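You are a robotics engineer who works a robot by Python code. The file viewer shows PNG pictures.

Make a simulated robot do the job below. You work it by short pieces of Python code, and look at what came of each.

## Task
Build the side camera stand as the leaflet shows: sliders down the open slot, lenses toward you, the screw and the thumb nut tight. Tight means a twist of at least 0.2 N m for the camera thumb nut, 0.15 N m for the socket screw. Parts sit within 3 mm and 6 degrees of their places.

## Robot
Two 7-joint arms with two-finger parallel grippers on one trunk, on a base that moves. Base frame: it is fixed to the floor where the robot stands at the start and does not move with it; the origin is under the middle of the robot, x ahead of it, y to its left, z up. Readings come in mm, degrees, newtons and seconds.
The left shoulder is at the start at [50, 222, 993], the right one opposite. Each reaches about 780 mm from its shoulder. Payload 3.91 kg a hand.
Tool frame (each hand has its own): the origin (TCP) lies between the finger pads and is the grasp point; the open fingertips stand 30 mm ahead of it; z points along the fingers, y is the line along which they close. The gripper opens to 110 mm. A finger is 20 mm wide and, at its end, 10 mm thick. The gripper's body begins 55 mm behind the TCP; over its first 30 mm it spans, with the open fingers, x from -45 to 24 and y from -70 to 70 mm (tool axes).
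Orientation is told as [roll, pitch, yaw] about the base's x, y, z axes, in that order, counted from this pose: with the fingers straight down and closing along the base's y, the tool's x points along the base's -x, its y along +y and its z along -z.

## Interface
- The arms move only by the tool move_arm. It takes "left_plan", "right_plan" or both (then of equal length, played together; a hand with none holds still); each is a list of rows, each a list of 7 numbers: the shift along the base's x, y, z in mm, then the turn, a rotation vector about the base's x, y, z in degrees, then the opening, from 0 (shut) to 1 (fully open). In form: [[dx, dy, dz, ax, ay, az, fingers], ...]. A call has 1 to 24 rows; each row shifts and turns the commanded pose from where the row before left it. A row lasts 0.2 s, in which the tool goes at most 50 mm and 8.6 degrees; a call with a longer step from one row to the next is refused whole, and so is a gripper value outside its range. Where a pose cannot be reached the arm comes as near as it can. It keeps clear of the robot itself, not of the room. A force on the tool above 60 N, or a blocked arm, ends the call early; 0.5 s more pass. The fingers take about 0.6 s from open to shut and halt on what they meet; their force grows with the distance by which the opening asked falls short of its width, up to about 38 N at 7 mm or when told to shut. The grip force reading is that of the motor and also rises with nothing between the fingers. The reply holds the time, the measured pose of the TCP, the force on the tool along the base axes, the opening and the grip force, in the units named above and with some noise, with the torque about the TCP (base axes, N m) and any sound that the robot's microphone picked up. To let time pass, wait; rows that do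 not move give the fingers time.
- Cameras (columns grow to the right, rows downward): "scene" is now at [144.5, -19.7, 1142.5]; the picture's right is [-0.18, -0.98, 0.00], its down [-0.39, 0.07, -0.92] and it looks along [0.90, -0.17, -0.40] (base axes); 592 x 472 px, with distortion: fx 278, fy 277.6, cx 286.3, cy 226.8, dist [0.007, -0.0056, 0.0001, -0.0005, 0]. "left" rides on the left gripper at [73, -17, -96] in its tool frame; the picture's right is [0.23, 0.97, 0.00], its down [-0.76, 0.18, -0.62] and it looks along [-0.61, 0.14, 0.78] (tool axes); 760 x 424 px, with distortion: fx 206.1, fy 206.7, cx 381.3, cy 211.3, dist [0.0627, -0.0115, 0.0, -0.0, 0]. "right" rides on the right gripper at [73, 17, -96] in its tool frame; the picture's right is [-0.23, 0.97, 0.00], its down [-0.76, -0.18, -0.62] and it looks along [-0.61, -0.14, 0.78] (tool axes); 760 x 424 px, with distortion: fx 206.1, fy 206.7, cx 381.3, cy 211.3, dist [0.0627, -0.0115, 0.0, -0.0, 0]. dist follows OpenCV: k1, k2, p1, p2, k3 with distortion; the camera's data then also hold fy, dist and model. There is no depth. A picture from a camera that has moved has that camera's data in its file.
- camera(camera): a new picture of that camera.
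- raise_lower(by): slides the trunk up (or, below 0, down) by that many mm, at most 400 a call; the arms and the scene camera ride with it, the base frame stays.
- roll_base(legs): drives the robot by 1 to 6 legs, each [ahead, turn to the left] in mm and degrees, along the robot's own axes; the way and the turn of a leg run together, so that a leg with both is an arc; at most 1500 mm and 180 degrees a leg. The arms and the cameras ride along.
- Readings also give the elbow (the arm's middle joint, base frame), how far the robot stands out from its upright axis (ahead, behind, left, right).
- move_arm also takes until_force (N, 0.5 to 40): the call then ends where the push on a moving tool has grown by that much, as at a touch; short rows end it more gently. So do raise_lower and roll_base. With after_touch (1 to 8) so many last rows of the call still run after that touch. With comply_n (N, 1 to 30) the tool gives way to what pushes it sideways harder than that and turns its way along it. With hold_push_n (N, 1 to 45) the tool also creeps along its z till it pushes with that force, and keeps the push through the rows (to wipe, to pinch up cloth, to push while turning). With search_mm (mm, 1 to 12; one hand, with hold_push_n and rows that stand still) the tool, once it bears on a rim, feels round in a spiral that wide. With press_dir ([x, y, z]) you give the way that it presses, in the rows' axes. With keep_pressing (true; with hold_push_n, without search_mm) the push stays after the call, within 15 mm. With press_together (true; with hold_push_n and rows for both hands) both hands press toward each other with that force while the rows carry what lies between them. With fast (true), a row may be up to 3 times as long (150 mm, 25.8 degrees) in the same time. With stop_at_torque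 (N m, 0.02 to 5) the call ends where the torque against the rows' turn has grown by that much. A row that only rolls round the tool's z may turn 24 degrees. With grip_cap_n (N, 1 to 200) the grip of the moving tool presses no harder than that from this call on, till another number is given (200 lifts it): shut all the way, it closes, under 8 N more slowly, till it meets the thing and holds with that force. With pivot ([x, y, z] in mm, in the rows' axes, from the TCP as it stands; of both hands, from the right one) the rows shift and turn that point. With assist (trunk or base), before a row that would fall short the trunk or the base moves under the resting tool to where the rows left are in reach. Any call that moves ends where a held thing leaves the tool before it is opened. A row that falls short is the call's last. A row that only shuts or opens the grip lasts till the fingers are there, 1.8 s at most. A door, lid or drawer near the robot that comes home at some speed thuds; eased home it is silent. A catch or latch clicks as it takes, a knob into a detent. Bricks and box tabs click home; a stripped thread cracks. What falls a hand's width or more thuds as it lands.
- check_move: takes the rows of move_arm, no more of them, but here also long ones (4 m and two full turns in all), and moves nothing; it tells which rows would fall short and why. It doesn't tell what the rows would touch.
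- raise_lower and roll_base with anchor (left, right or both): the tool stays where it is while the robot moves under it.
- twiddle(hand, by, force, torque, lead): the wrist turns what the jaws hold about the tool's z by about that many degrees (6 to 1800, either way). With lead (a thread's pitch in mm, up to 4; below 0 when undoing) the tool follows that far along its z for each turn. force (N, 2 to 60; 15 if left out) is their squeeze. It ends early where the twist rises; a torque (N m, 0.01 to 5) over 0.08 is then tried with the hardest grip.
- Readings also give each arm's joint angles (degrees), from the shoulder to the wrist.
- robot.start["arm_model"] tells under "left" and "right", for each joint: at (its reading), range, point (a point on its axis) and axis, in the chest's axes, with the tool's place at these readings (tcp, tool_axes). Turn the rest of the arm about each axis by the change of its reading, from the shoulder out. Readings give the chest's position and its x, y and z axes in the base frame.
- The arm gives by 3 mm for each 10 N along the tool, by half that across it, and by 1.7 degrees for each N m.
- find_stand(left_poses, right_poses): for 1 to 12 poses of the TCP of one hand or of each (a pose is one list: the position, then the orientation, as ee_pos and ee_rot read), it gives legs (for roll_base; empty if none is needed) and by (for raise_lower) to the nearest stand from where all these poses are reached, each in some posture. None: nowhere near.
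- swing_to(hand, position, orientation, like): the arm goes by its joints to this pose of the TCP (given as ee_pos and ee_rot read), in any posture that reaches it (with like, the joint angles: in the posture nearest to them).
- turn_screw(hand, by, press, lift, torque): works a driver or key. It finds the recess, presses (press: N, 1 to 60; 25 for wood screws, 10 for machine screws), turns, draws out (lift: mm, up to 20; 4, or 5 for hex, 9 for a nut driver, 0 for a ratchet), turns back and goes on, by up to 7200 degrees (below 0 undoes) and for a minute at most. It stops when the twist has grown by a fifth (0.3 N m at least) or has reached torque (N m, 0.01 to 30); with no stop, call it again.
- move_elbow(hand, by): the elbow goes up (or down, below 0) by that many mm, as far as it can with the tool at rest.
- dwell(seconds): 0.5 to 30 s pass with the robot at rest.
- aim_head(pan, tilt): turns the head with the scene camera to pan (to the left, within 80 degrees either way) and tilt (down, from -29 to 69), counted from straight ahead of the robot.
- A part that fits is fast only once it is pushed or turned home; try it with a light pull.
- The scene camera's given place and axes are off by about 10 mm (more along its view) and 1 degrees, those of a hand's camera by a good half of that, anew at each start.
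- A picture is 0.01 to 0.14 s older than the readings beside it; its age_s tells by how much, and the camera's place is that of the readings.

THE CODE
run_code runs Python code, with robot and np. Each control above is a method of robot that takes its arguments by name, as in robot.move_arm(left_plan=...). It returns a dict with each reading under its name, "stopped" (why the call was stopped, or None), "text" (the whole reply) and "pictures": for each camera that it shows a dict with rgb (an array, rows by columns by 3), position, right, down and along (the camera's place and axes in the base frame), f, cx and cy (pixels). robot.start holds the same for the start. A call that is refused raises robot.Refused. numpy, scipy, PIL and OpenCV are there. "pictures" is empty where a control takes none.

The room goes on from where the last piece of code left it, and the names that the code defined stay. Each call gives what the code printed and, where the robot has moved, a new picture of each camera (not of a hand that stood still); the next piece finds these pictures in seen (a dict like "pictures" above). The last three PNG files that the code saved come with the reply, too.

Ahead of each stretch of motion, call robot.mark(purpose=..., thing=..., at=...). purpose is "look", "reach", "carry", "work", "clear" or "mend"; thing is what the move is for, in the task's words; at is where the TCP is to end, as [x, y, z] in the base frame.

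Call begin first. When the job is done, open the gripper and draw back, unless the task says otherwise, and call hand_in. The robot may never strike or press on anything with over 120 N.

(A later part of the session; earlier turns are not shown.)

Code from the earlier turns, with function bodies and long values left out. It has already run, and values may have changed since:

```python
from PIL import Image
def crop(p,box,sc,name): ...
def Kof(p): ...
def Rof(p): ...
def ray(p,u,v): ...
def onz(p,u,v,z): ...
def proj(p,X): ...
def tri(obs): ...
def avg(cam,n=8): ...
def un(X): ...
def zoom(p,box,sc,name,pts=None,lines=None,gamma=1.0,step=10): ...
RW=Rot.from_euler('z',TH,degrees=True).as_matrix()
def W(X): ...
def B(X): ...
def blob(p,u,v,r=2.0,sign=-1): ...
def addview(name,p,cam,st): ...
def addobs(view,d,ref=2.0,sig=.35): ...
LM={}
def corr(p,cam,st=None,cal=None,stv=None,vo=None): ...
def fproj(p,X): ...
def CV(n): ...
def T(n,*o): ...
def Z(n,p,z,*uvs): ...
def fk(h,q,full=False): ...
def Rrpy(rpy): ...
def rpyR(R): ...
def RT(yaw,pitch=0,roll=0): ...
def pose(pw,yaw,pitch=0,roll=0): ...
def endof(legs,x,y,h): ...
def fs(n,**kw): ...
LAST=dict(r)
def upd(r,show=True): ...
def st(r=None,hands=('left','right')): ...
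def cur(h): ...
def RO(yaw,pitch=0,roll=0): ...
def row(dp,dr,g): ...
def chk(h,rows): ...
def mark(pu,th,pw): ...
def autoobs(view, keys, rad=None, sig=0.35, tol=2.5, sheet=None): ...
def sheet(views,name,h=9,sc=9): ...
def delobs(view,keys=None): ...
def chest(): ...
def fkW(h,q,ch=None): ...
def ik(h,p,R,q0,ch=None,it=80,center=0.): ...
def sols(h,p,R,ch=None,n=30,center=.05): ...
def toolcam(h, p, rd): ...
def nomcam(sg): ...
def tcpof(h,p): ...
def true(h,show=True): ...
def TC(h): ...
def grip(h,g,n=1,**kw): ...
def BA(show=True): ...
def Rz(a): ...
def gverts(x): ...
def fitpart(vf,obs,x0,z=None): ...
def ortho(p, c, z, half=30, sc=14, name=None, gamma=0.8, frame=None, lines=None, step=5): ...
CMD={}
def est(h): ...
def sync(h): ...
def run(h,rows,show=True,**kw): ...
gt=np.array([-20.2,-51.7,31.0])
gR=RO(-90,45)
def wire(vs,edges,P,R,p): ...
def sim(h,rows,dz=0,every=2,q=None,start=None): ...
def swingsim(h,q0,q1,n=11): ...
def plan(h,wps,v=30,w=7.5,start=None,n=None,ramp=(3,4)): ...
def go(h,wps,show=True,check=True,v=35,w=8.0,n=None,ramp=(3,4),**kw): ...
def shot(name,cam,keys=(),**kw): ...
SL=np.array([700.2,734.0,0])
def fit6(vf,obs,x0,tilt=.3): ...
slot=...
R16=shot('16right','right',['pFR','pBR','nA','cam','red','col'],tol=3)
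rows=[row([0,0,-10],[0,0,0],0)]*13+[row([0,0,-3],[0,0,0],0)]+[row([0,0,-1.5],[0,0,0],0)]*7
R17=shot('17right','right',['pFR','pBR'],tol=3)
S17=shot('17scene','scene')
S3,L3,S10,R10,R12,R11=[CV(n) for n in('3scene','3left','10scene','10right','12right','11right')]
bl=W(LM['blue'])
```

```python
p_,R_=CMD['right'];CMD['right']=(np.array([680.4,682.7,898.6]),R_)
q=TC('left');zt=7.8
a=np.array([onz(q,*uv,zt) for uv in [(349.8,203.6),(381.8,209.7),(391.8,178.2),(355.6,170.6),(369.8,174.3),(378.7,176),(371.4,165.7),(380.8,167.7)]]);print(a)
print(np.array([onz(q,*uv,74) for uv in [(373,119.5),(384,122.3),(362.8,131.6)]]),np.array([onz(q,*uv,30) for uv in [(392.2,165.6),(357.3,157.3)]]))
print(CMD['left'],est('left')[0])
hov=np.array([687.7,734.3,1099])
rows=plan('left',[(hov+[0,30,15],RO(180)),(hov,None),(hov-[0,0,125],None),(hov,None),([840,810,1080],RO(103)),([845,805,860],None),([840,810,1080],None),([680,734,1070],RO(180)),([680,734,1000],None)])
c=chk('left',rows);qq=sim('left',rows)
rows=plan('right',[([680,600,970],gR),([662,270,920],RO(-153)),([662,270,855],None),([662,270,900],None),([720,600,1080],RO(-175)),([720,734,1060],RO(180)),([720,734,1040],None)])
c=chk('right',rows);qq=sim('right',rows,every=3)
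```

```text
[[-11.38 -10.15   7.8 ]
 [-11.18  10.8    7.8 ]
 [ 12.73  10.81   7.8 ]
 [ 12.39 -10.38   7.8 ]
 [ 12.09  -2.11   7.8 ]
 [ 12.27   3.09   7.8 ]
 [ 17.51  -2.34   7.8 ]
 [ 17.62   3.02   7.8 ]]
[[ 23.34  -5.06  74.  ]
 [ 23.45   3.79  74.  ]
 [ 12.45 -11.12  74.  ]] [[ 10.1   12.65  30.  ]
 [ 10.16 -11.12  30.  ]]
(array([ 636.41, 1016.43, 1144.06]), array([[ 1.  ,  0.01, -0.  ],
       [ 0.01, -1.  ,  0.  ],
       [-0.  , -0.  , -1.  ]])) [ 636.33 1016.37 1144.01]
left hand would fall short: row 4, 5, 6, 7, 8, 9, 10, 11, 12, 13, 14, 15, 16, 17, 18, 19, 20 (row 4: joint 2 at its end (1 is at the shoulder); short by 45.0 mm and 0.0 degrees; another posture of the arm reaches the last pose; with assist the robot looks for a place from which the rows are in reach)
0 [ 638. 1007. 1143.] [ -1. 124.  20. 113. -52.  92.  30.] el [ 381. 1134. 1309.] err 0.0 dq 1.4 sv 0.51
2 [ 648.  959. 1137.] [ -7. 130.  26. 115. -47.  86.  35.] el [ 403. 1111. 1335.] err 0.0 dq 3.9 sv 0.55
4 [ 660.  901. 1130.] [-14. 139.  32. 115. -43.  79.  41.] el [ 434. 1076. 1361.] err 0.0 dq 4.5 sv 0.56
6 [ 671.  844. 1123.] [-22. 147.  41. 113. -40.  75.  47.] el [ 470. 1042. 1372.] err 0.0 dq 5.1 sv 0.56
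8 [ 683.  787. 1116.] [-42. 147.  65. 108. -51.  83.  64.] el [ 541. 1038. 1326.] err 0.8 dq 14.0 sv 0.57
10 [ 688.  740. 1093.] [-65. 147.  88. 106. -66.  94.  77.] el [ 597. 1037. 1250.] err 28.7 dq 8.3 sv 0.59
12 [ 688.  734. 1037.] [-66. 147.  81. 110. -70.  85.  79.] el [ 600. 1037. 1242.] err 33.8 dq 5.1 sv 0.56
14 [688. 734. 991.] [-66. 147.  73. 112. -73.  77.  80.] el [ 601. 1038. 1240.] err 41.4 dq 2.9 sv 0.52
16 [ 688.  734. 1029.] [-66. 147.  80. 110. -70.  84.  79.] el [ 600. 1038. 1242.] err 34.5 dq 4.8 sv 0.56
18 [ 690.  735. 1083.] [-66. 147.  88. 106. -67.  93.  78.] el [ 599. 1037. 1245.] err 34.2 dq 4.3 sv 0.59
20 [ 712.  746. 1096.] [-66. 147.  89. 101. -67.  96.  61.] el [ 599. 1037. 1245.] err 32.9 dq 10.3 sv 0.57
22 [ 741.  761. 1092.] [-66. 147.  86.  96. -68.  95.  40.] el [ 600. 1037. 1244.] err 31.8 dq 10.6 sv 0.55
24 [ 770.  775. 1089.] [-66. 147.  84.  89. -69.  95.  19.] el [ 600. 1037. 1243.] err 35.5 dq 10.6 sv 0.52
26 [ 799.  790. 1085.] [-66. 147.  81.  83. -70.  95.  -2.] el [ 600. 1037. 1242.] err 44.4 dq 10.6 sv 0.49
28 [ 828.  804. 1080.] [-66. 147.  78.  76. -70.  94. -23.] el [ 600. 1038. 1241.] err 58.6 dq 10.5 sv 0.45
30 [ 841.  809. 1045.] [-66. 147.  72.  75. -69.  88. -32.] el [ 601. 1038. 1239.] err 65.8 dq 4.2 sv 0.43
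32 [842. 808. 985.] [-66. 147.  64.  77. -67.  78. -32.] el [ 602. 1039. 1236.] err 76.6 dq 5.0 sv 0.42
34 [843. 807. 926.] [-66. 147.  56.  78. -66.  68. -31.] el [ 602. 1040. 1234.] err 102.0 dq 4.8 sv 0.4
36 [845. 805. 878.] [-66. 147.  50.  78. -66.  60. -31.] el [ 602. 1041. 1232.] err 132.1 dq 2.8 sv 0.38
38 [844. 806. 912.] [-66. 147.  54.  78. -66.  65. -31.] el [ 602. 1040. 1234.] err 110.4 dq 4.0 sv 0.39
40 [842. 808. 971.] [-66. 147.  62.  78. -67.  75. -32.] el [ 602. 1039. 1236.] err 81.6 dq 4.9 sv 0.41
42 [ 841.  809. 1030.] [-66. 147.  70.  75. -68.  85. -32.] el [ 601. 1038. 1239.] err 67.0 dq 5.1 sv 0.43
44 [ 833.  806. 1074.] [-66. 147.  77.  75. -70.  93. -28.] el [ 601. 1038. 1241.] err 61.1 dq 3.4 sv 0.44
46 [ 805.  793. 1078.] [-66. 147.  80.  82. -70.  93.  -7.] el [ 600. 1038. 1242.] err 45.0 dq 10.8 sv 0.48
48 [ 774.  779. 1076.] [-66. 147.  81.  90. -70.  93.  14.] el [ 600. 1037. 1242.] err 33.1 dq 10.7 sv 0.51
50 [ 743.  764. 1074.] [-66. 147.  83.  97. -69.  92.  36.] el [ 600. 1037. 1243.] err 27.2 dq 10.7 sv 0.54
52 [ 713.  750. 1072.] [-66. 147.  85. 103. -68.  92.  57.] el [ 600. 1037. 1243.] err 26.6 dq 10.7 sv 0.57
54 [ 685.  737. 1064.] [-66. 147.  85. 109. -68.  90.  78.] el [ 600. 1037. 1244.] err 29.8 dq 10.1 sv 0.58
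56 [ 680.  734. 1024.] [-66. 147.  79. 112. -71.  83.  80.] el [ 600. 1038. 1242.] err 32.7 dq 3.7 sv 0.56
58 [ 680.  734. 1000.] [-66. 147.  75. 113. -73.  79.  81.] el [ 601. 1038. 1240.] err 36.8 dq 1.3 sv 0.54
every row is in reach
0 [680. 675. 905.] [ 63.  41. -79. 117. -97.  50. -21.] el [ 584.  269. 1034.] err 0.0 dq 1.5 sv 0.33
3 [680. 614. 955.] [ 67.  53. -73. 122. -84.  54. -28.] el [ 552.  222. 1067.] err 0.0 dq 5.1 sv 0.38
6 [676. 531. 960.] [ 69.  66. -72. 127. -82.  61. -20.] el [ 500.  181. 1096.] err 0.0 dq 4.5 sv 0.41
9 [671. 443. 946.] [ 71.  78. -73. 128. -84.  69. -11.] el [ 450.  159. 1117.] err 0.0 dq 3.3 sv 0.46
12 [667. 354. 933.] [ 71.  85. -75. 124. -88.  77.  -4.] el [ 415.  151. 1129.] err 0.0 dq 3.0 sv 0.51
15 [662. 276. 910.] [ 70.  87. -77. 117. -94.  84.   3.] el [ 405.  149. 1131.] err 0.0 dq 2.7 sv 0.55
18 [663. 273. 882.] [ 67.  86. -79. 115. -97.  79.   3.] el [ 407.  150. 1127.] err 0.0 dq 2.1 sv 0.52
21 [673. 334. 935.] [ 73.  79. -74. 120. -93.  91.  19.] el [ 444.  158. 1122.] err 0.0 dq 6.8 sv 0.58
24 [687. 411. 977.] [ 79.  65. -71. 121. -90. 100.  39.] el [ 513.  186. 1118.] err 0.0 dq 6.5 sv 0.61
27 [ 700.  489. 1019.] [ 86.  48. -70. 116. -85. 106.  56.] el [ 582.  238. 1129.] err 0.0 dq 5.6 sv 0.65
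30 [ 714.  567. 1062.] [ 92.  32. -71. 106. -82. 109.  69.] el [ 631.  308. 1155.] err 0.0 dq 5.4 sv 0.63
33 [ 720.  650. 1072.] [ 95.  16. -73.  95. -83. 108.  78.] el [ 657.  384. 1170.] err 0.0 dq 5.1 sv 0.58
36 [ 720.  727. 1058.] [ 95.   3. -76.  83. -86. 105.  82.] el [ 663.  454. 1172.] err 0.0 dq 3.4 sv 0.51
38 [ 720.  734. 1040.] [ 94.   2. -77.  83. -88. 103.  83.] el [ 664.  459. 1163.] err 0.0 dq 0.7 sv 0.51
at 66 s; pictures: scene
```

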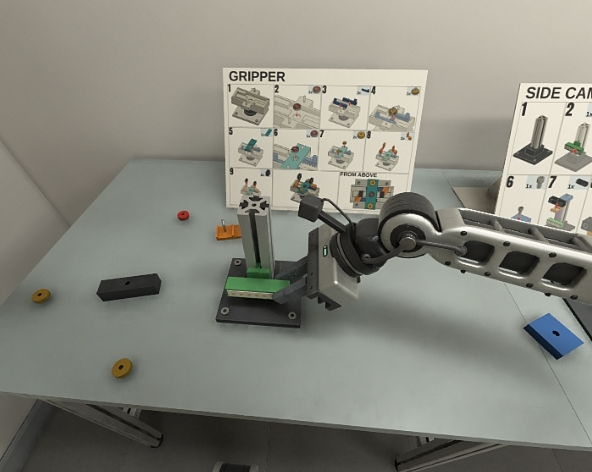

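```python
r=run('right',[row([0,0,-1.2],[0,0,0],0),row([0,0,-1.0],[0,0,0],0)],show=False)
bp=np.array([661.9,270.0,905])
mark("clear","green light bar",[680,640,940])
r=grip('right',40,show=False)
mark("reach","blue cap",bp)
r=go('right',[([680.4,655,924],gR,42,14),([678,600,960],gR,50,30),([664,310,935],RO(-149),66,40),(bp,RO(-153),68,20)],ramp=(2,3))
P=np.array([686.,775,1135])
for seed in([95,30,70,105,-95,110,70],[105,30,80,105,-95,110,70]):
    q1,e,el=ik('left',P,RO(180),seed);print(q1,e,el);swingsim('left',np.array(LAST['left_joint angles']),q1)
rows=plan('left',[(hov,None),(hov-[0,0,125],None),(hov,None),([840,810,1080],RO(103)),([845,805,860],None),([840,810,1080],None),([680,734,1070],RO(180)),([680,734,1000],None)],start=(P,RO(180)))
qq=sim('left',rows,q=q1,start=(P,RO(180)),every=3)
```

```text
every row is in reach
t 71.4 stopped None base [314.29 665.49] 0.6 chest [ 314.85  666.9  1139.2 ] {"right joints allow a turn about the tool's z of": [170.0, -170.0]}
  r p [662.22 269.13 904.  ] rpy [  -0.1   -0.1 -153.2] F [-0.35 -0.64 -0.1 ] M [-0.01  0.05 -0.01] gap 66.5 0.0 
     q [ 64.8  87.1 -73.4 115.2 -94.7  82.7   2.1] el [ 403.2   148.13 1130.6 ]
     cmd [661.9 270.  905. ] [   0.    0. -153.] read-cmd [ 0.32 -0.87 -1.  ] cam-cmd [ 0.51 -2.32 -2.16] [ 0.2  -0.   -0.04]
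[100.95  30.16 -66.49 104.52 -72.06 115.    79.77] 0.01670684167267612 [ 621.35 1026.01 1197.66]
0.0 [ 636. 1017. 1142.] z [-0.  0. -1.] min z 1112.0 max X 727.0 max Y 1087.0 el [ 376. 1139. 1302.]
0.1 [ 628. 1042. 1132.] z [ 0.03 -0.12 -0.99] min z 1098.0 max X 716.0 max Y 1128.0 el [ 357. 1163. 1259.]
0.2 [ 626. 1051. 1115.] z [ 0.05 -0.24 -0.97] min z 1078.0 max X 712.0 max Y 1149.0 el [ 353. 1179. 1212.]
0.3 [ 633. 1044. 1097.] z [ 0.05 -0.36 -0.93] min z 1056.0 max X 719.0 max Y 1152.0 el [ 366. 1187. 1167.]
0.4 [ 647. 1022. 1084.] z [ 0.03 -0.44 -0.9 ] min z 1041.0 max X 735.0 max Y 1137.0 el [ 394. 1186. 1129.]
0.5 [ 663.  989. 1077.] z [-0.02 -0.49 -0.87] min z 1034.0 max X 756.0 max Y 1107.0 el [ 433. 1177. 1103.]
0.6 [ 679.  948. 1080.] z [-0.07 -0.49 -0.87] min z 1036.0 max X 777.0 max Y 1065.0 el [ 479. 1160. 1092.]
0.7 [ 690.  902. 1090.] z [-0.11 -0.43 -0.89] min z 1047.0 max X 792.0 max Y 1015.0 el [ 526. 1136. 1098.]
0.8 [ 694.  856. 1104.] z [-0.13 -0.33 -0.94] min z 1063.0 max X 797.0 max Y 959.0 el [ 568. 1105. 1119.]
0.9 [ 692.  812. 1120.] z [-0.09 -0.18 -0.98] min z 1083.0 max X 791.0 max Y 902.0 el [ 601. 1068. 1154.]
1.0 [ 686.  775. 1135.] z [-0. -0. -1.] min z 1105.0 max X 776.0 max Y 845.0 el [ 621. 1026. 1198.]
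[100.95  30.16 -66.49 104.52 -72.06 115.    79.77] 0.015946640488942652 [ 621.35 1026.01 1197.66]
0.0 [ 636. 1017. 1142.] z [-0.  0. -1.] min z 1112.0 max X 727.0 max Y 1087.0 el [ 376. 1139. 1302.]
0.1 [ 628. 1042. 1132.] z [ 0.03 -0.12 -0.99] min z 1098.0 max X 716.0 max Y 1128.0 el [ 357. 1163. 1259.]
0.2 [ 626. 1051. 1115.] z [ 0.05 -0.24 -0.97] min z 1078.0 max X 712.0 max Y 1149.0 el [ 353. 1179. 1212.]
0.3 [ 633. 1044. 1097.] z [ 0.05 -0.36 -0.93] min z 1056.0 max X 719.0 max Y 1152.0 el [ 366. 1187. 1167.]
0.4 [ 647. 1022. 1084.] z [ 0.03 -0.44 -0.9 ] min z 1041.0 max X 735.0 max Y 1137.0 el [ 394. 1186. 1129.]
0.5 [ 663.  989. 1077.] z [-0.02 -0.49 -0.87] min z 1034.0 max X 756.0 max Y 1107.0 el [ 433. 1177. 1103.]
0.6 [ 679.  948. 1080.] z [-0.07 -0.49 -0.87] min z 1036.0 max X 777.0 max Y 1065.0 el [ 479. 1160. 1092.]
0.7 [ 690.  902. 1090.] z [-0.11 -0.43 -0.89] min z 1047.0 max X 792.0 max Y 1015.0 el [ 526. 1136. 1098.]
0.8 [ 694.  856. 1104.] z [-0.13 -0.33 -0.94] min z 1063.0 max X 797.0 max Y 959.0 el [ 568. 1105. 1119.]
0.9 [ 692.  812. 1120.] z [-0.09 -0.18 -0.98] min z 1083.0 max X 791.0 max Y 902.0 el [ 601. 1068. 1154.]
1.0 [ 686.  775. 1135.] z [-0. -0. -1.] min z 1105.0 max X 776.0 max Y 845.0 el [ 621. 1026. 1198.]
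0 [ 686.  768. 1128.] [100.  29. -67. 105. -73. 114.  80.] el [ 624. 1021. 1195.] err 0.0 dq 1.0 sv 0.64
3 [ 688.  734. 1065.] [ 94.  26. -72. 108. -80. 107.  83.] el [ 637. 1004. 1166.] err 0.0 dq 3.1 sv 0.63
6 [688. 734. 990.] [ 86.  28. -78. 112. -89. 101.  83.] el [ 634. 1013. 1126.] err 0.0 dq 2.0 sv 0.62
9 [ 688.  734. 1060.] [ 94.  26. -73. 108. -81. 107.  83.] el [ 637. 1005. 1163.] err 0.0 dq 3.5 sv 0.63
12 [ 712.  746. 1096.] [ 97.  25. -70. 101. -79. 111.  65.] el [ 636. 1003. 1178.] err 0.0 dq 10.5 sv 0.61
15 [ 756.  768. 1090.] [ 95.  26. -70.  92. -84. 112.  33.] el [ 635. 1006. 1171.] err 0.0 dq 10.8 sv 0.57
18 [ 800.  790. 1085.] [ 95.  25. -71.  82. -88. 111.   0.] el [ 637. 1003. 1169.] err 0.0 dq 10.9 sv 0.51
21 [ 838.  808. 1068.] [ 94.  24. -73.  72. -92. 109. -29.] el [ 640.  997. 1165.] err 0.0 dq 7.7 sv 0.46
24 [842. 808. 984.] [ 86.  26. -76.  75. -97. 101. -29.] el [ 637. 1005. 1124.] err 0.0 dq 3.0 sv 0.46
27 [844. 806. 896.] [  78.   25.  -80.   74. -102.   91.  -30.] el [ 633. 1003. 1083.] err 0.0 dq 3.1 sv 0.45
30 [844. 806. 912.] [  79.   26.  -79.   75. -101.   93.  -30.] el [ 634. 1004. 1090.] err 0.0 dq 2.8 sv 0.45
33 [ 842.  808. 1001.] [ 87.  26. -75.  75. -96. 102. -29.] el [ 638. 1004. 1131.] err 0.0 dq 3.0 sv 0.46
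36 [ 833.  806. 1074.] [ 95.  24. -72.  73. -92. 110. -26.] el [ 639.  997. 1167.] err 0.0 dq 3.6 sv 0.46
39 [ 789.  786. 1077.] [ 94.  26. -71.  85. -88. 111.   7.] el [ 636. 1007. 1163.] err 0.0 dq 11.1 sv 0.53
42 [ 743.  764. 1074.] [ 93.  27. -70.  97. -85. 111.  40.] el [ 635. 1010. 1159.] err 0.0 dq 11.0 sv 0.59
45 [ 697.  742. 1071.] [ 93.  26. -70. 106. -81. 110.  73.] el [ 636. 1006. 1161.] err 0.0 dq 10.9 sv 0.63
48 [ 680.  734. 1024.] [ 88.  27. -74. 112. -85. 105.  85.] el [ 636. 1009. 1138.] err 0.0 dq 2.6 sv 0.64
50 [ 680.  734. 1000.] [ 86.  27. -76. 113. -88. 103.  85.] el [ 634. 1012. 1125.] err 0.0 dq 1.0 sv 0.63
at 71 s; pictures: scene, right
```

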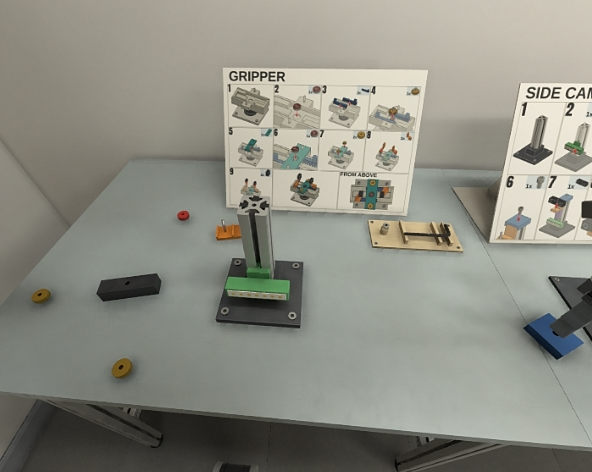

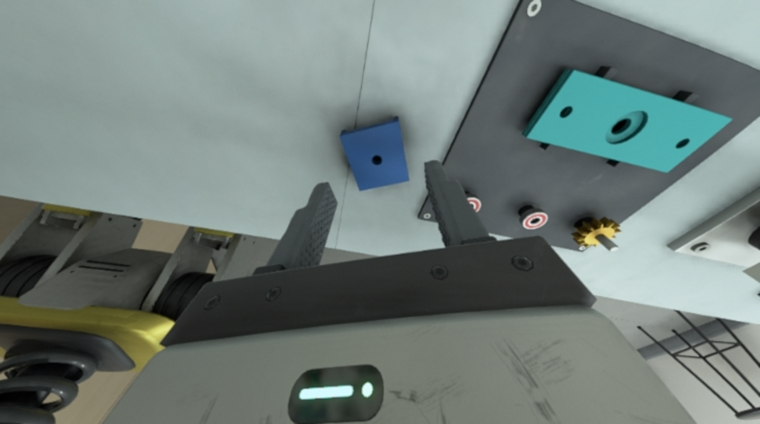

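```python
S18=shot('18scene','scene',['pFL','pFR','pBL','pBR','nA','nB','cam','red','col'])
R18=shot('18right','right',['blue','be2'],tol=3);addobs('18right',dict(qFL=(427,215.5,1.6)))
P=np.array([686.,790,1122]);q1,e,el=ik('left',P,RO(180),[100,30,-68,105,-75,112,79]);print(q1)
mark("carry","purple spacer",[687.9,734.3,975])
r=robot.swing_to(hand='left',position=B(P).tolist(),orientation=rpyR(RW@RO(180)).tolist(),like=q1.tolist());upd(r,False);st(r,('left',));CMD['left']=(P,RO(180))
hov=np.array([687.9,734.4,1099])
r=go('left',[(hov+[0,14,10],None,0,20),(hov,None,0,10)],ramp=(2,3))
L19=shot('19left','left',['pBR','pBL','pFL','pFR','nA','nB','cam','col'],tol=3.5);sheet(['18right','19left'],'b.png',h=12,sc=7)
zoom(L19,(310,60,450,225),6,'a.png')
S19=shot('19scene','scene')
```

```text
[ 99.68  33.64 -67.32 107.17 -72.75 113.82  78.23]
Traceback (most recent call last):
  File "code49", line 6, in <module>
    r=robot.swing_to(hand='left',position=B(P).tolist(),orientation=rpyR(RW@RO(180)).tolist(),like=q1.tolist());upd(r,False);st(r,('left',));CMD['left']=(P,RO(180))
Refused: it found no way there; nothing moved
at 71 s; pictures: scene
```

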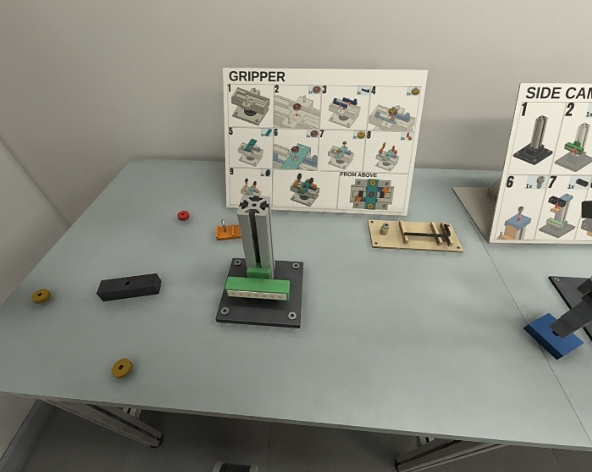

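```python
q0=np.array(LAST['left_joint angles'])
for P in([686,790,1122],[686,800,1150],[680,850,1110],[680,860,1085],[670,880,1060]):
  for seed in([100,30,-68,105,-75,112,79],[125,30,-90,105,-55,100,75],[145,30,-120,105,-35,85,70]):
    P=np.array(P,float);q1,e,el=ik('left',P,RO(180),seed)
    tr=[fkW('left',q0+(q1-q0)*k) for k in np.linspace(0,1,21)];ps=np.array([t[0] for t in tr]);d_=(ps[-1]-ps[0])/np.linalg.norm(ps[-1]-ps[0])
    print(P,q1.round(0),'sink',(min(ps[0,2],ps[-1,2])-ps[:,2].min()).round(0),'dev',np.linalg.norm(np.cross(ps-ps[0],d_),axis=1).max().round(0),'tilt',max(np.degrees(np.arccos(-t[1][2,2]/np.linalg.norm(t[1][:,2]))) for t in tr).round(0))
```

```text
[ 686.  790. 1122.] [100.  34. -67. 107. -73. 114.  78.] sink 49.0 dev 68.0 tilt 28.0
[ 686.  790. 1122.] [121.  37. -93. 107. -62.  97.  71.] sink 40.0 dev 59.0 tilt 34.0
[ 686.  790. 1122.] [ 143.   31. -121.  107.  -47.   81.   60.] sink 33.0 dev 51.0 tilt 43.0
[ 686.  800. 1150.] [105.  35. -68. 104. -69. 115.  76.] sink 55.0 dev 59.0 tilt 29.0
[ 686.  800. 1150.] [123.  37. -92. 104. -59. 101.  69.] sink 49.0 dev 54.0 tilt 35.0
[ 686.  800. 1150.] [ 145.   32. -120.  104.  -46.   86.   57.] sink 45.0 dev 50.0 tilt 43.0
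[ 680.  850. 1110.] [ 97.  45. -66. 113. -73. 115.  72.] sink 38.0 dev 65.0 tilt 23.0
[ 680.  850. 1110.] [120.  48. -94. 113. -64.  99.  65.] sink 33.0 dev 59.0 tilt 29.0
[ 680.  850. 1110.] [ 145.   42. -125.  113.  -52.   83.   55.] sink 29.0 dev 54.0 tilt 38.0
[ 680.  860. 1085.] [ 94.  48. -66. 115. -76. 112.  70.] sink 26.0 dev 71.0 tilt 21.0
[ 680.  860. 1085.] [118.  51. -96. 115. -67.  97.  65.] sink 21.0 dev 65.0 tilt 27.0
[ 680.  860. 1085.] [ 144.   44. -127.  115.  -55.   80.   55.] sink 16.0 dev 57.0 tilt 36.0
[ 670.  880. 1060.] [ 90.  54. -67. 120. -78. 110.  68.] sink 14.0 dev 75.0 tilt 18.0
[ 670.  880. 1060.] [116.  56. -97. 120. -70.  95.  63.] sink 10.0 dev 69.0 tilt 24.0
[ 670.  880. 1060.] [ 144.   48. -131.  120.  -59.   78.   55.] sink 7.0 dev 60.0 tilt 34.0
at 71 s; pictures: none, as the robot has not moved
```

```python
mark("carry","purple spacer",[687.9,734.3,975])
ok=False
for P,seed in(([680,850,1112],[104,46,-75,113,-70,110,70]),([678,870,1095],[104,46,-75,113,-70,110,70]),([670,890,1070],[100,54,-75,120,-75,105,66])):
    P=np.array(P,float);q1,e,el=ik('left',P,RO(180),seed)
    try:
        r=robot.swing_to(hand='left',position=B(P).tolist(),orientation=rpyR(RW@RO(180)).tolist(),like=q1.tolist());upd(r,False);st(r,('left',));CMD['left']=(P,RO(180));ok=True;break
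    except robot.Refused as ex: print(P,ex)
if ok:
    hov=np.array([687.9,734.4,1099])
    r=go('left',[([686,785,1116],None,0,25),(hov+[0,14,12],None,0,20),(hov,None,0,10)],ramp=(2,3))
    L19=shot('19left','left',['pBR','pBL','pFL','pFR','nA','nB','cam','col'],tol=3.5);sheet(['18right','19left'],'b.png',h=12,sc=7)
    zoom(L19,(310,60,450,225),6,'a.png')
    S19=shot('19scene','scene')
```

```text
[ 680.  850. 1112.] it found no way there; nothing moved
[ 678.  870. 1095.] it found no way there; nothing moved
[ 670.  890. 1070.] it found no way there; nothing moved
at 71 s; pictures: scene
```

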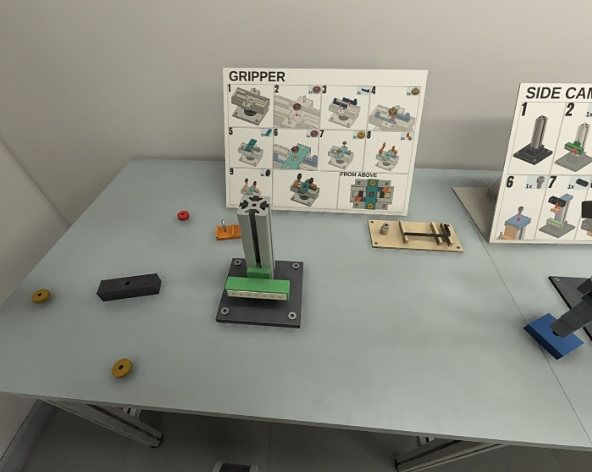

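```python
cands=[]
for P in([680,850,1080],[670,880,1050],[660,900,1060],[660,920,1030],[650,950,1040],[640,980,1030],[630,960,1050]):
  for s1 in(50,65,80,95):
    P=np.array(P,float);q1,e,el=ik('left',P,RO(180),[s1,62,15-s1,120,-80,110,60])
    tr=[fkW('left',q0+(q1-q0)*k) for k in np.linspace(0,1,21)];ps=np.array([t[0] for t in tr]);d_=(ps[-1]-ps[0])/np.linalg.norm(ps[-1]-ps[0])
    tl=max(np.degrees(np.arccos(-t[1][2,2]/np.linalg.norm(t[1][:,2]))) for t in tr)
    print(P,q1.round(0),'sink',(min(ps[0,2],ps[-1,2])-ps[:,2].min()).round(0),'dev',np.linalg.norm(np.cross(ps-ps[0],d_),axis=1).max().round(0),'tilt',tl.round(0));cands.append((P,q1,tl))
print(rpyR(RW@RO(180)),LAST['left_ee_rot'])
```

```text
[ 680.  850. 1080.] [ 89.  45. -62. 116. -78. 115.  72.] sink 27.0 dev 75.0 tilt 20.0
[ 680.  850. 1080.] [ 89.  45. -62. 116. -78. 115.  72.] sink 27.0 dev 75.0 tilt 20.0
[ 680.  850. 1080.] [ 90.  46. -62. 116. -78. 114.  72.] sink 26.0 dev 75.0 tilt 20.0
[ 680.  850. 1080.] [100.  48. -75. 116. -74. 107.  70.] sink 23.0 dev 70.0 tilt 23.0
[ 670.  880. 1050.] [ 80.  52. -57. 121. -82. 115.  69.] sink 13.0 dev 80.0 tilt 16.0
[ 670.  880. 1050.] [ 80.  52. -57. 121. -82. 115.  69.] sink 13.0 dev 80.0 tilt 16.0
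[ 670.  880. 1050.] [ 85.  54. -63. 121. -80. 111.  68.] sink 12.0 dev 78.0 tilt 17.0
[ 670.  880. 1050.] [ 97.  56. -77. 121. -77. 104.  66.] sink 10.0 dev 75.0 tilt 19.0
[ 660.  900. 1060.] [ 82.  56. -56. 122. -79. 115.  66.] sink 13.0 dev 74.0 tilt 15.0
[ 660.  900. 1060.] [ 82.  56. -56. 122. -79. 115.  66.] sink 13.0 dev 74.0 tilt 15.0
[ 660.  900. 1060.] [ 86.  58. -62. 122. -78. 112.  66.] sink 12.0 dev 74.0 tilt 16.0
[ 660.  900. 1060.] [ 98.  60. -75. 122. -75. 106.  64.] sink 11.0 dev 72.0 tilt 18.0
[ 660.  920. 1030.] [ 70.  59. -49. 124. -85. 115.  62.] sink 5.0 dev 79.0 tilt 11.0
[ 660.  920. 1030.] [ 71.  60. -50. 124. -85. 115.  62.] sink 5.0 dev 79.0 tilt 11.0
[ 660.  920. 1030.] [ 82.  63. -63. 124. -82. 108.  61.] sink 4.0 dev 78.0 tilt 13.0
[ 660.  920. 1030.] [ 94.  65. -77. 124. -79. 103.  60.] sink 3.0 dev 77.0 tilt 15.0
[ 650.  950. 1040.] [ 70.  66. -47. 125. -82. 115.  57.] sink 3.0 dev 73.0 tilt 9.0
[ 650.  950. 1040.] [ 70.  66. -47. 125. -82. 115.  57.] sink 3.0 dev 73.0 tilt 9.0
[ 650.  950. 1040.] [ 82.  69. -61. 125. -80. 109.  56.] sink 3.0 dev 74.0 tilt 11.0
[ 650.  950. 1040.] [ 95.  71. -76. 125. -78. 104.  55.] sink 4.0 dev 74.0 tilt 13.0
[ 640.  980. 1030.] [ 58.  71. -36. 126. -84. 115.  51.] sink 0.0 dev 65.0 tilt 6.0
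[ 640.  980. 1030.] [ 66.  74. -46. 126. -82. 111.  50.] sink 0.0 dev 67.0 tilt 7.0
[ 640.  980. 1030.] [ 80.  77. -61. 126. -81. 107.  49.] sink 0.0 dev 70.0 tilt 8.0
[ 640.  980. 1030.] [ 94.  78. -76. 126. -79. 103.  49.] sink 1.0 dev 73.0 tilt 10.0
[ 630.  960. 1050.] [ 70.  70. -45. 128. -78. 115.  57.] sink 2.0 dev 66.0 tilt 8.0
[ 630.  960. 1050.] [ 70.  70. -45. 128. -78. 115.  57.] sink 2.0 dev 66.0 tilt 9.0
[ 630.  960. 1050.] [ 83.  73. -59. 128. -76. 110.  56.] sink 2.0 dev 68.0 tilt 10.0
[ 630.  960. 1050.] [ 97.  75. -75. 128. -75. 106.  54.] sink 3.0 dev 70.0 tilt 12.0
[  0.    0.  134.7] [-0.1, -0.1, 135.5]
at 71 s; pictures: none, as the robot has not moved
```

```python
mark("carry","purple spacer",[687.9,734.3,975])
ok=False
for i in (10,14,18,26,22,21):
    P,q1,tl=cands[i]
    try:
        r=robot.swing_to(hand='left',position=B(P).tolist(),orientation=rpyR(RW@RO(180)).tolist(),like=q1.tolist());upd(r,False);st(r,('left',));CMD['left']=(P,RO(180));ok=True;break
    except robot.Refused as ex: print(P,tl,ex)
if ok:
    hov=np.array([687.9,734.4,1099])
    r=go('left',[([680,810,1112],None,0,35),(hov+[0,14,12],None,0,20),(hov,None,0,10)],ramp=(2,3))
    L19=shot('19left','left',['pBR','pBL','pFL','pFR','nA','nB','cam','col'],tol=3.5);sheet(['18right','19left'],'b.png',h=12,sc=7)
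    zoom(L19,(310,60,450,225),6,'a.png')
    S19=shot('19scene','scene')
```

```text
[ 660.  900. 1060.] 15.516714126733907 it found no way there; nothing moved
[ 660.  920. 1030.] 12.629747748426773 it found no way there; nothing moved
[ 650.  950. 1040.] 10.823949814489971 it found no way there; nothing moved
t 75.0 stopped None base [314.29 665.49] 0.6 chest [ 314.08  665.84 1143.9 ] {}
  l p [ 629.68  959.88 1048.4 ] rpy [   0.    -0.1 -179.7] F [-1.2  -0.36 -1.  ] M [-0.04 -0.02 -0.01] gap 20.8 38.3 
     q [ 84.4  74.  -62.2 127.9 -77.  108.6  55.4] el [ 459.13 1175.51 1144.1 ]
every row is in reach
t 77.8 stopped None base [314.29 665.49] 0.6 chest [ 314.15  665.77 1143.8 ] {"left joints allow a turn about the tool's z of": [250.0, -130.0]}
  l p [ 687.65  734.12 1098.8 ] rpy [   0.    -0.1 -179.9] F [0.42 0.29 0.1 ] M [-0.01 -0.01  0.  ] gap 20.8 37.8 
     q [109.   27.1 -84.  104.8 -69.6  99.4  79.8] el [ 620.16 1008.84 1235.4 ]
     cmd [ 687.9  734.4 1099. ] [  0.   0. 180.] read-cmd [-0.25 -0.28 -0.2 ] cam-cmd [-0.21 -0.49  2.4 ] [-0.11  0.05 -0.15]
at 78 s; pictures: scene, left, b.png, a.png
```

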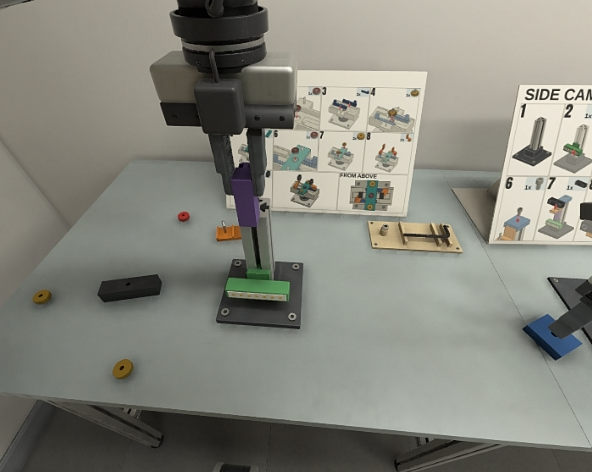

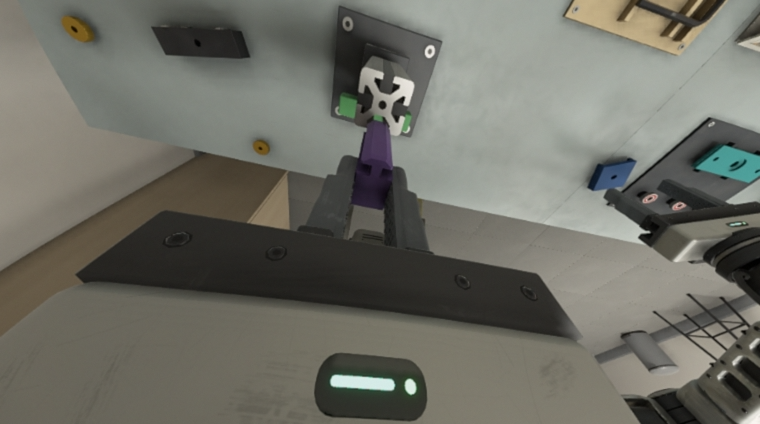

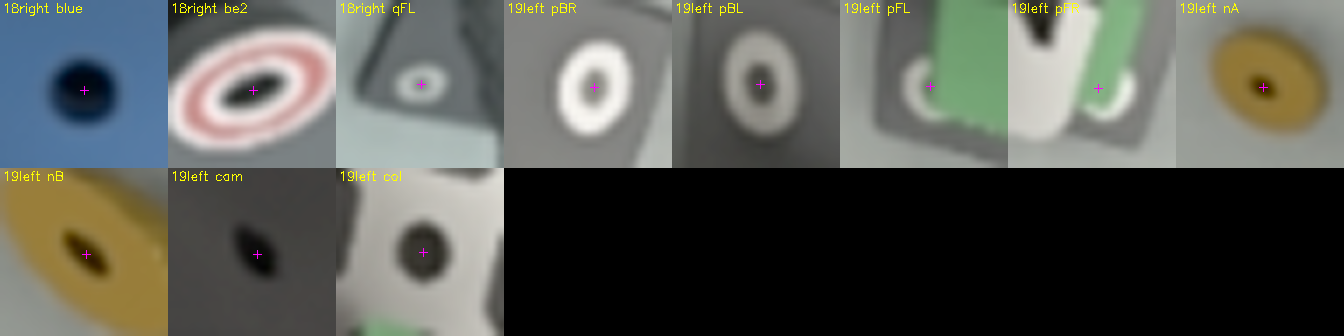

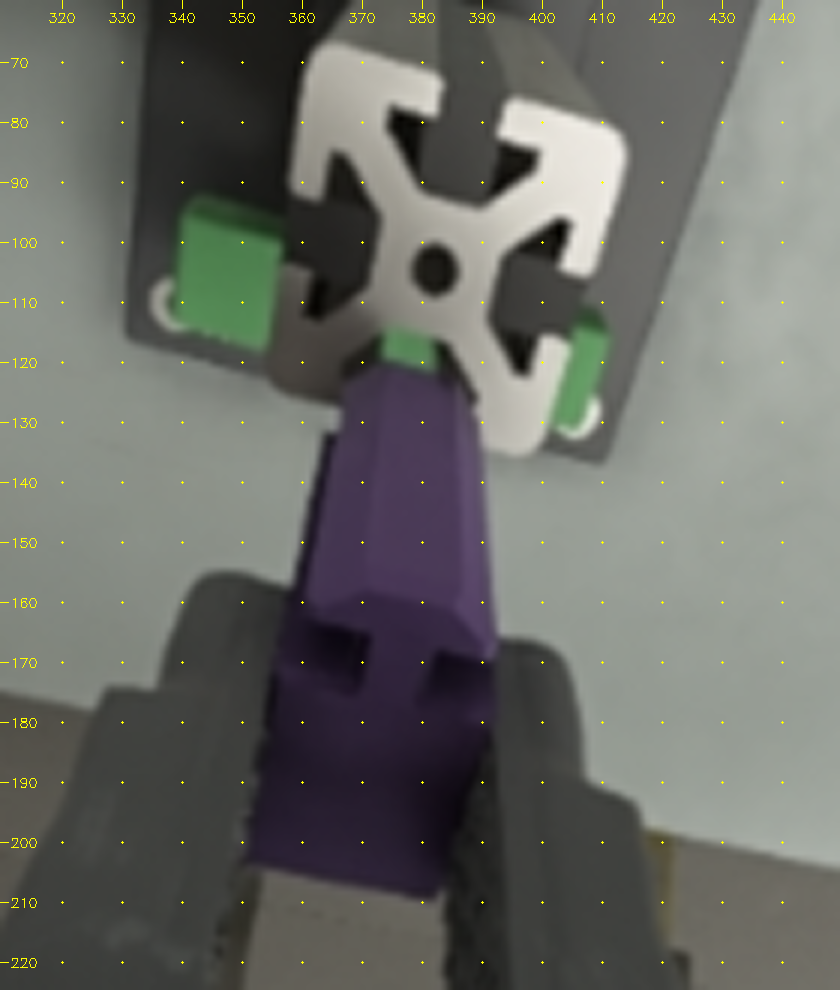

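```python
delobs('19left',['pFL','pFR']);autoobs('19left',['blue','bFR']);autoobs('19scene',['pFL','pFR','pBR','nA','nB','cam','red','bFL','bFR'])
BA(['18right','19left','19scene']);L19=CV('19left');S19=CV('19scene')
zoom(S19,(215,150,285,245),10,'a.png',gamma=.8)
def toolpose(h,p):
    # tool pose (W) from a refined view
    q=TC(h);Rt=Rof(p).T@Rof(q);return W(p['position']-Rt@q['position']),RW.T@Rt
t,R=toolpose('left',L19);print(t,rpyR(R))
for pt in ([12.5,.3,7.8],[12.45,-11.12,74],[23.34,-5.06,74],[23.45,3.79,74]): print(t+R@pt)
COL=np.array([720.7,734.0,1017.1])
Image.fromarray(np.hstack([ortho(L19,COL+[-5,0,0],COL[2],25,14,lines=slot),ortho(L19,COL+[-5,0,0],t[2]-74,25,14,lines=slot,gamma=.6)])).save('b.png')
```

```text
18right rms 0.08 [-0.26  0.2   0.02] [0.04 0.03 0.  ] []
19left rms 0.1 [ 0.01 -0.03 -1.01] [ 0.08 -0.01  0.05] []
19scene rms 0.05 [-0.02  0.1  -0.05] [-0.01  0.   -0.  ] []
scene [ 9.31  3.26 -8.32 -0.8  -0.55  0.39] +- [0.57 0.82 0.7  0.07 0.06 0.06]
left [ 7.01  4.89  2.39  0.02  0.23 -0.69] +- [0.4  0.71 0.76 0.07 0.06 0.06]
right [ 3.68  0.45 -3.91  0.17 -0.11 -0.55] +- [0.4  0.42 0.84 0.06 0.05 0.06]
pFR [659.79 678.15 835.52] +- [0.32 0.32 0.83]
pFL [659.74 790.   835.52] +- [0.35 0.32 0.83]
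pBR [761.73 678.2  835.53] +- [0.34 0.33 0.83]
pBL [761.67 790.05 835.5 ] +- [0.36 0.35 0.83]
col [ 720.89  734.   1016.46] +- [0.32 0.32 0.84]
red [890.4  944.59 833.45] +- [0.43 0.44 0.91]
cam [693.67 971.43 845.11] +- [0.43 0.4  0.88]
nA [561.89 919.23 833.24] +- [0.4  0.37 0.88]
nB [ 666.45 1123.61  833.23] +- [0.53 0.52 0.88]
bFR [838.92 352.18 826.17] +- [0.48 0.56 0.91]
bFL [838.76 516.28 826.17] +- [0.45 0.45 0.92]
bBL [902.66 516.28 826.18] +- [0.49 0.47 0.92]
bBR [902.95 352.06 826.17] +- [0.62 0.65 0.92]
blue [662.3  269.78 834.06] +- [0.44 0.52 0.87]
be1 [640.93 173.8  841.59] +- [0.58 0.68 0.91]
be2 [640.86 103.74 841.59] +- [0.56 0.69 0.9 ]
qFL [608.81 201.04 826.47] +- [0.53 0.58 0.9 ]
qBL [773.15 200.8  826.48] +- [0.59 0.77 0.9 ]
screw [871.78 495.24 848.25] +- [0.75 0.86 1.26]
puFL [1009.91 1053.61  888.08] +- [0.77 0.75 1.36]
puFR [1031.45 1051.01  887.93] +- [1.31 1.06 2.44]
puBL [1006.82 1030.2   886.45] +- [0.86 1.17 2.65]
[ 687.72  733.96 1100.36] [  0.03  -0.04 179.9 ]
[ 700.21  733.64 1092.55]
[ 700.14  745.02 1026.35]
[ 711.02  738.94 1026.34]
[ 711.11  730.09 1026.35]
at 78 s; pictures: a.png, b.png
```

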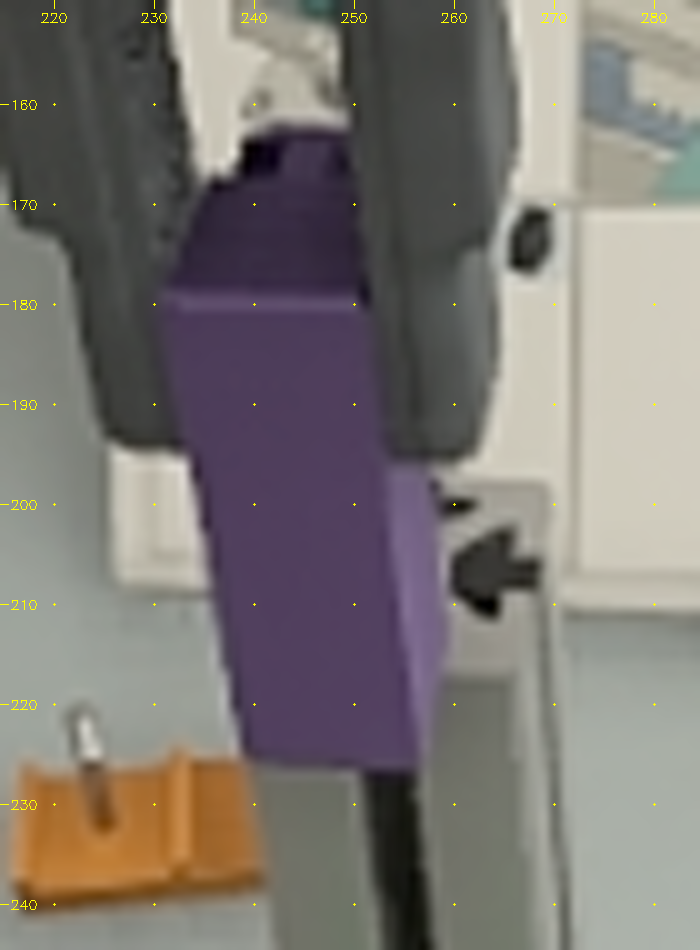

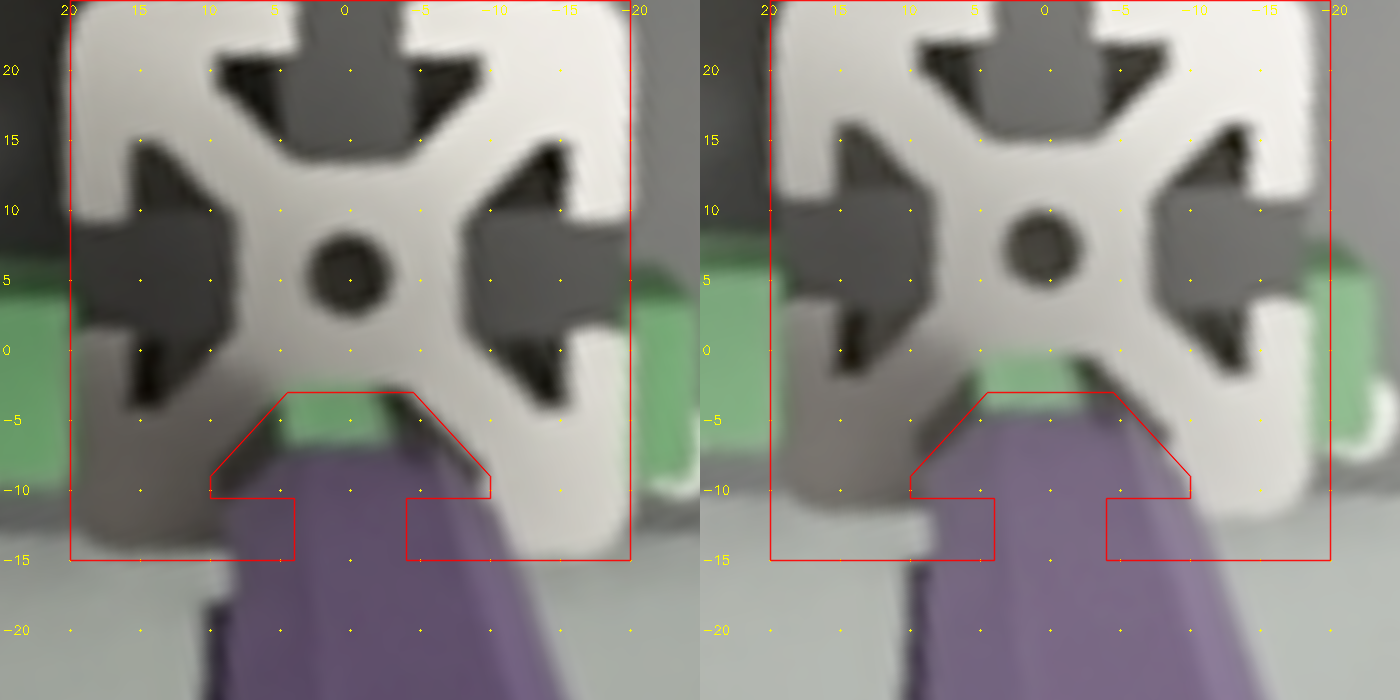

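```python
mark("work","purple spacer down the open slot",[688.1,734.4,974])
rows=[row([.25,0,-3],[0,0,0],0)]+[row([0,0,-2.5],[0,0,0],0)]*7+[row([0,0,-12.5],[0,0,0],0)]*8+[row([0,0,-1.5],[0,0,0],0)]*8
c=chk('left',rows)
r=run('left',rows,until_force=4)
L20=shot('20left','left');S20=shot('20scene','scene')
zoom(L20,(280,20,500,240),4.5,'a.png');zoom(S20,(200,170,320,320),7,'b.png')
```

```text
every row is in reach
t 84.2 stopped stopped in row 18 (left hand): the force on the tool changed by as much as was asked; the commanded pose now lies on the row's line, as far along as the tool got base [314.29 665.49] 0.6 chest [ 314.08  665.84 1143.8 ] {"left joints allow a turn about the tool's z of": [250.0, -90.0], 'stopped in row 18 (left hand)': "the force on the tool changed by as much as was asked; the commanded pose now lies on the row's line, as far along as the tool got"}
  l p [688.28 734.76 982.  ] rpy [  0.   -0.1 179.9] F [-0.5   0.63  0.7 ] M [ 0.   -0.04  0.05] gap 20.8 37.9 
     q [ 97.1  28.8 -92.5 111.8 -83.9  88.5  82.1] el [ 628.17 1019.49 1175.8 ]
     cmd [688.15 734.4  966.5 ] [  0.   0. 180.] read-cmd [ 0.13  0.36 15.5 ] cam-cmd [-0.26  1.   15.46] [-0.02 -0.04 -0.14]
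at 84 s; pictures: scene, left, a.png, b.png
```

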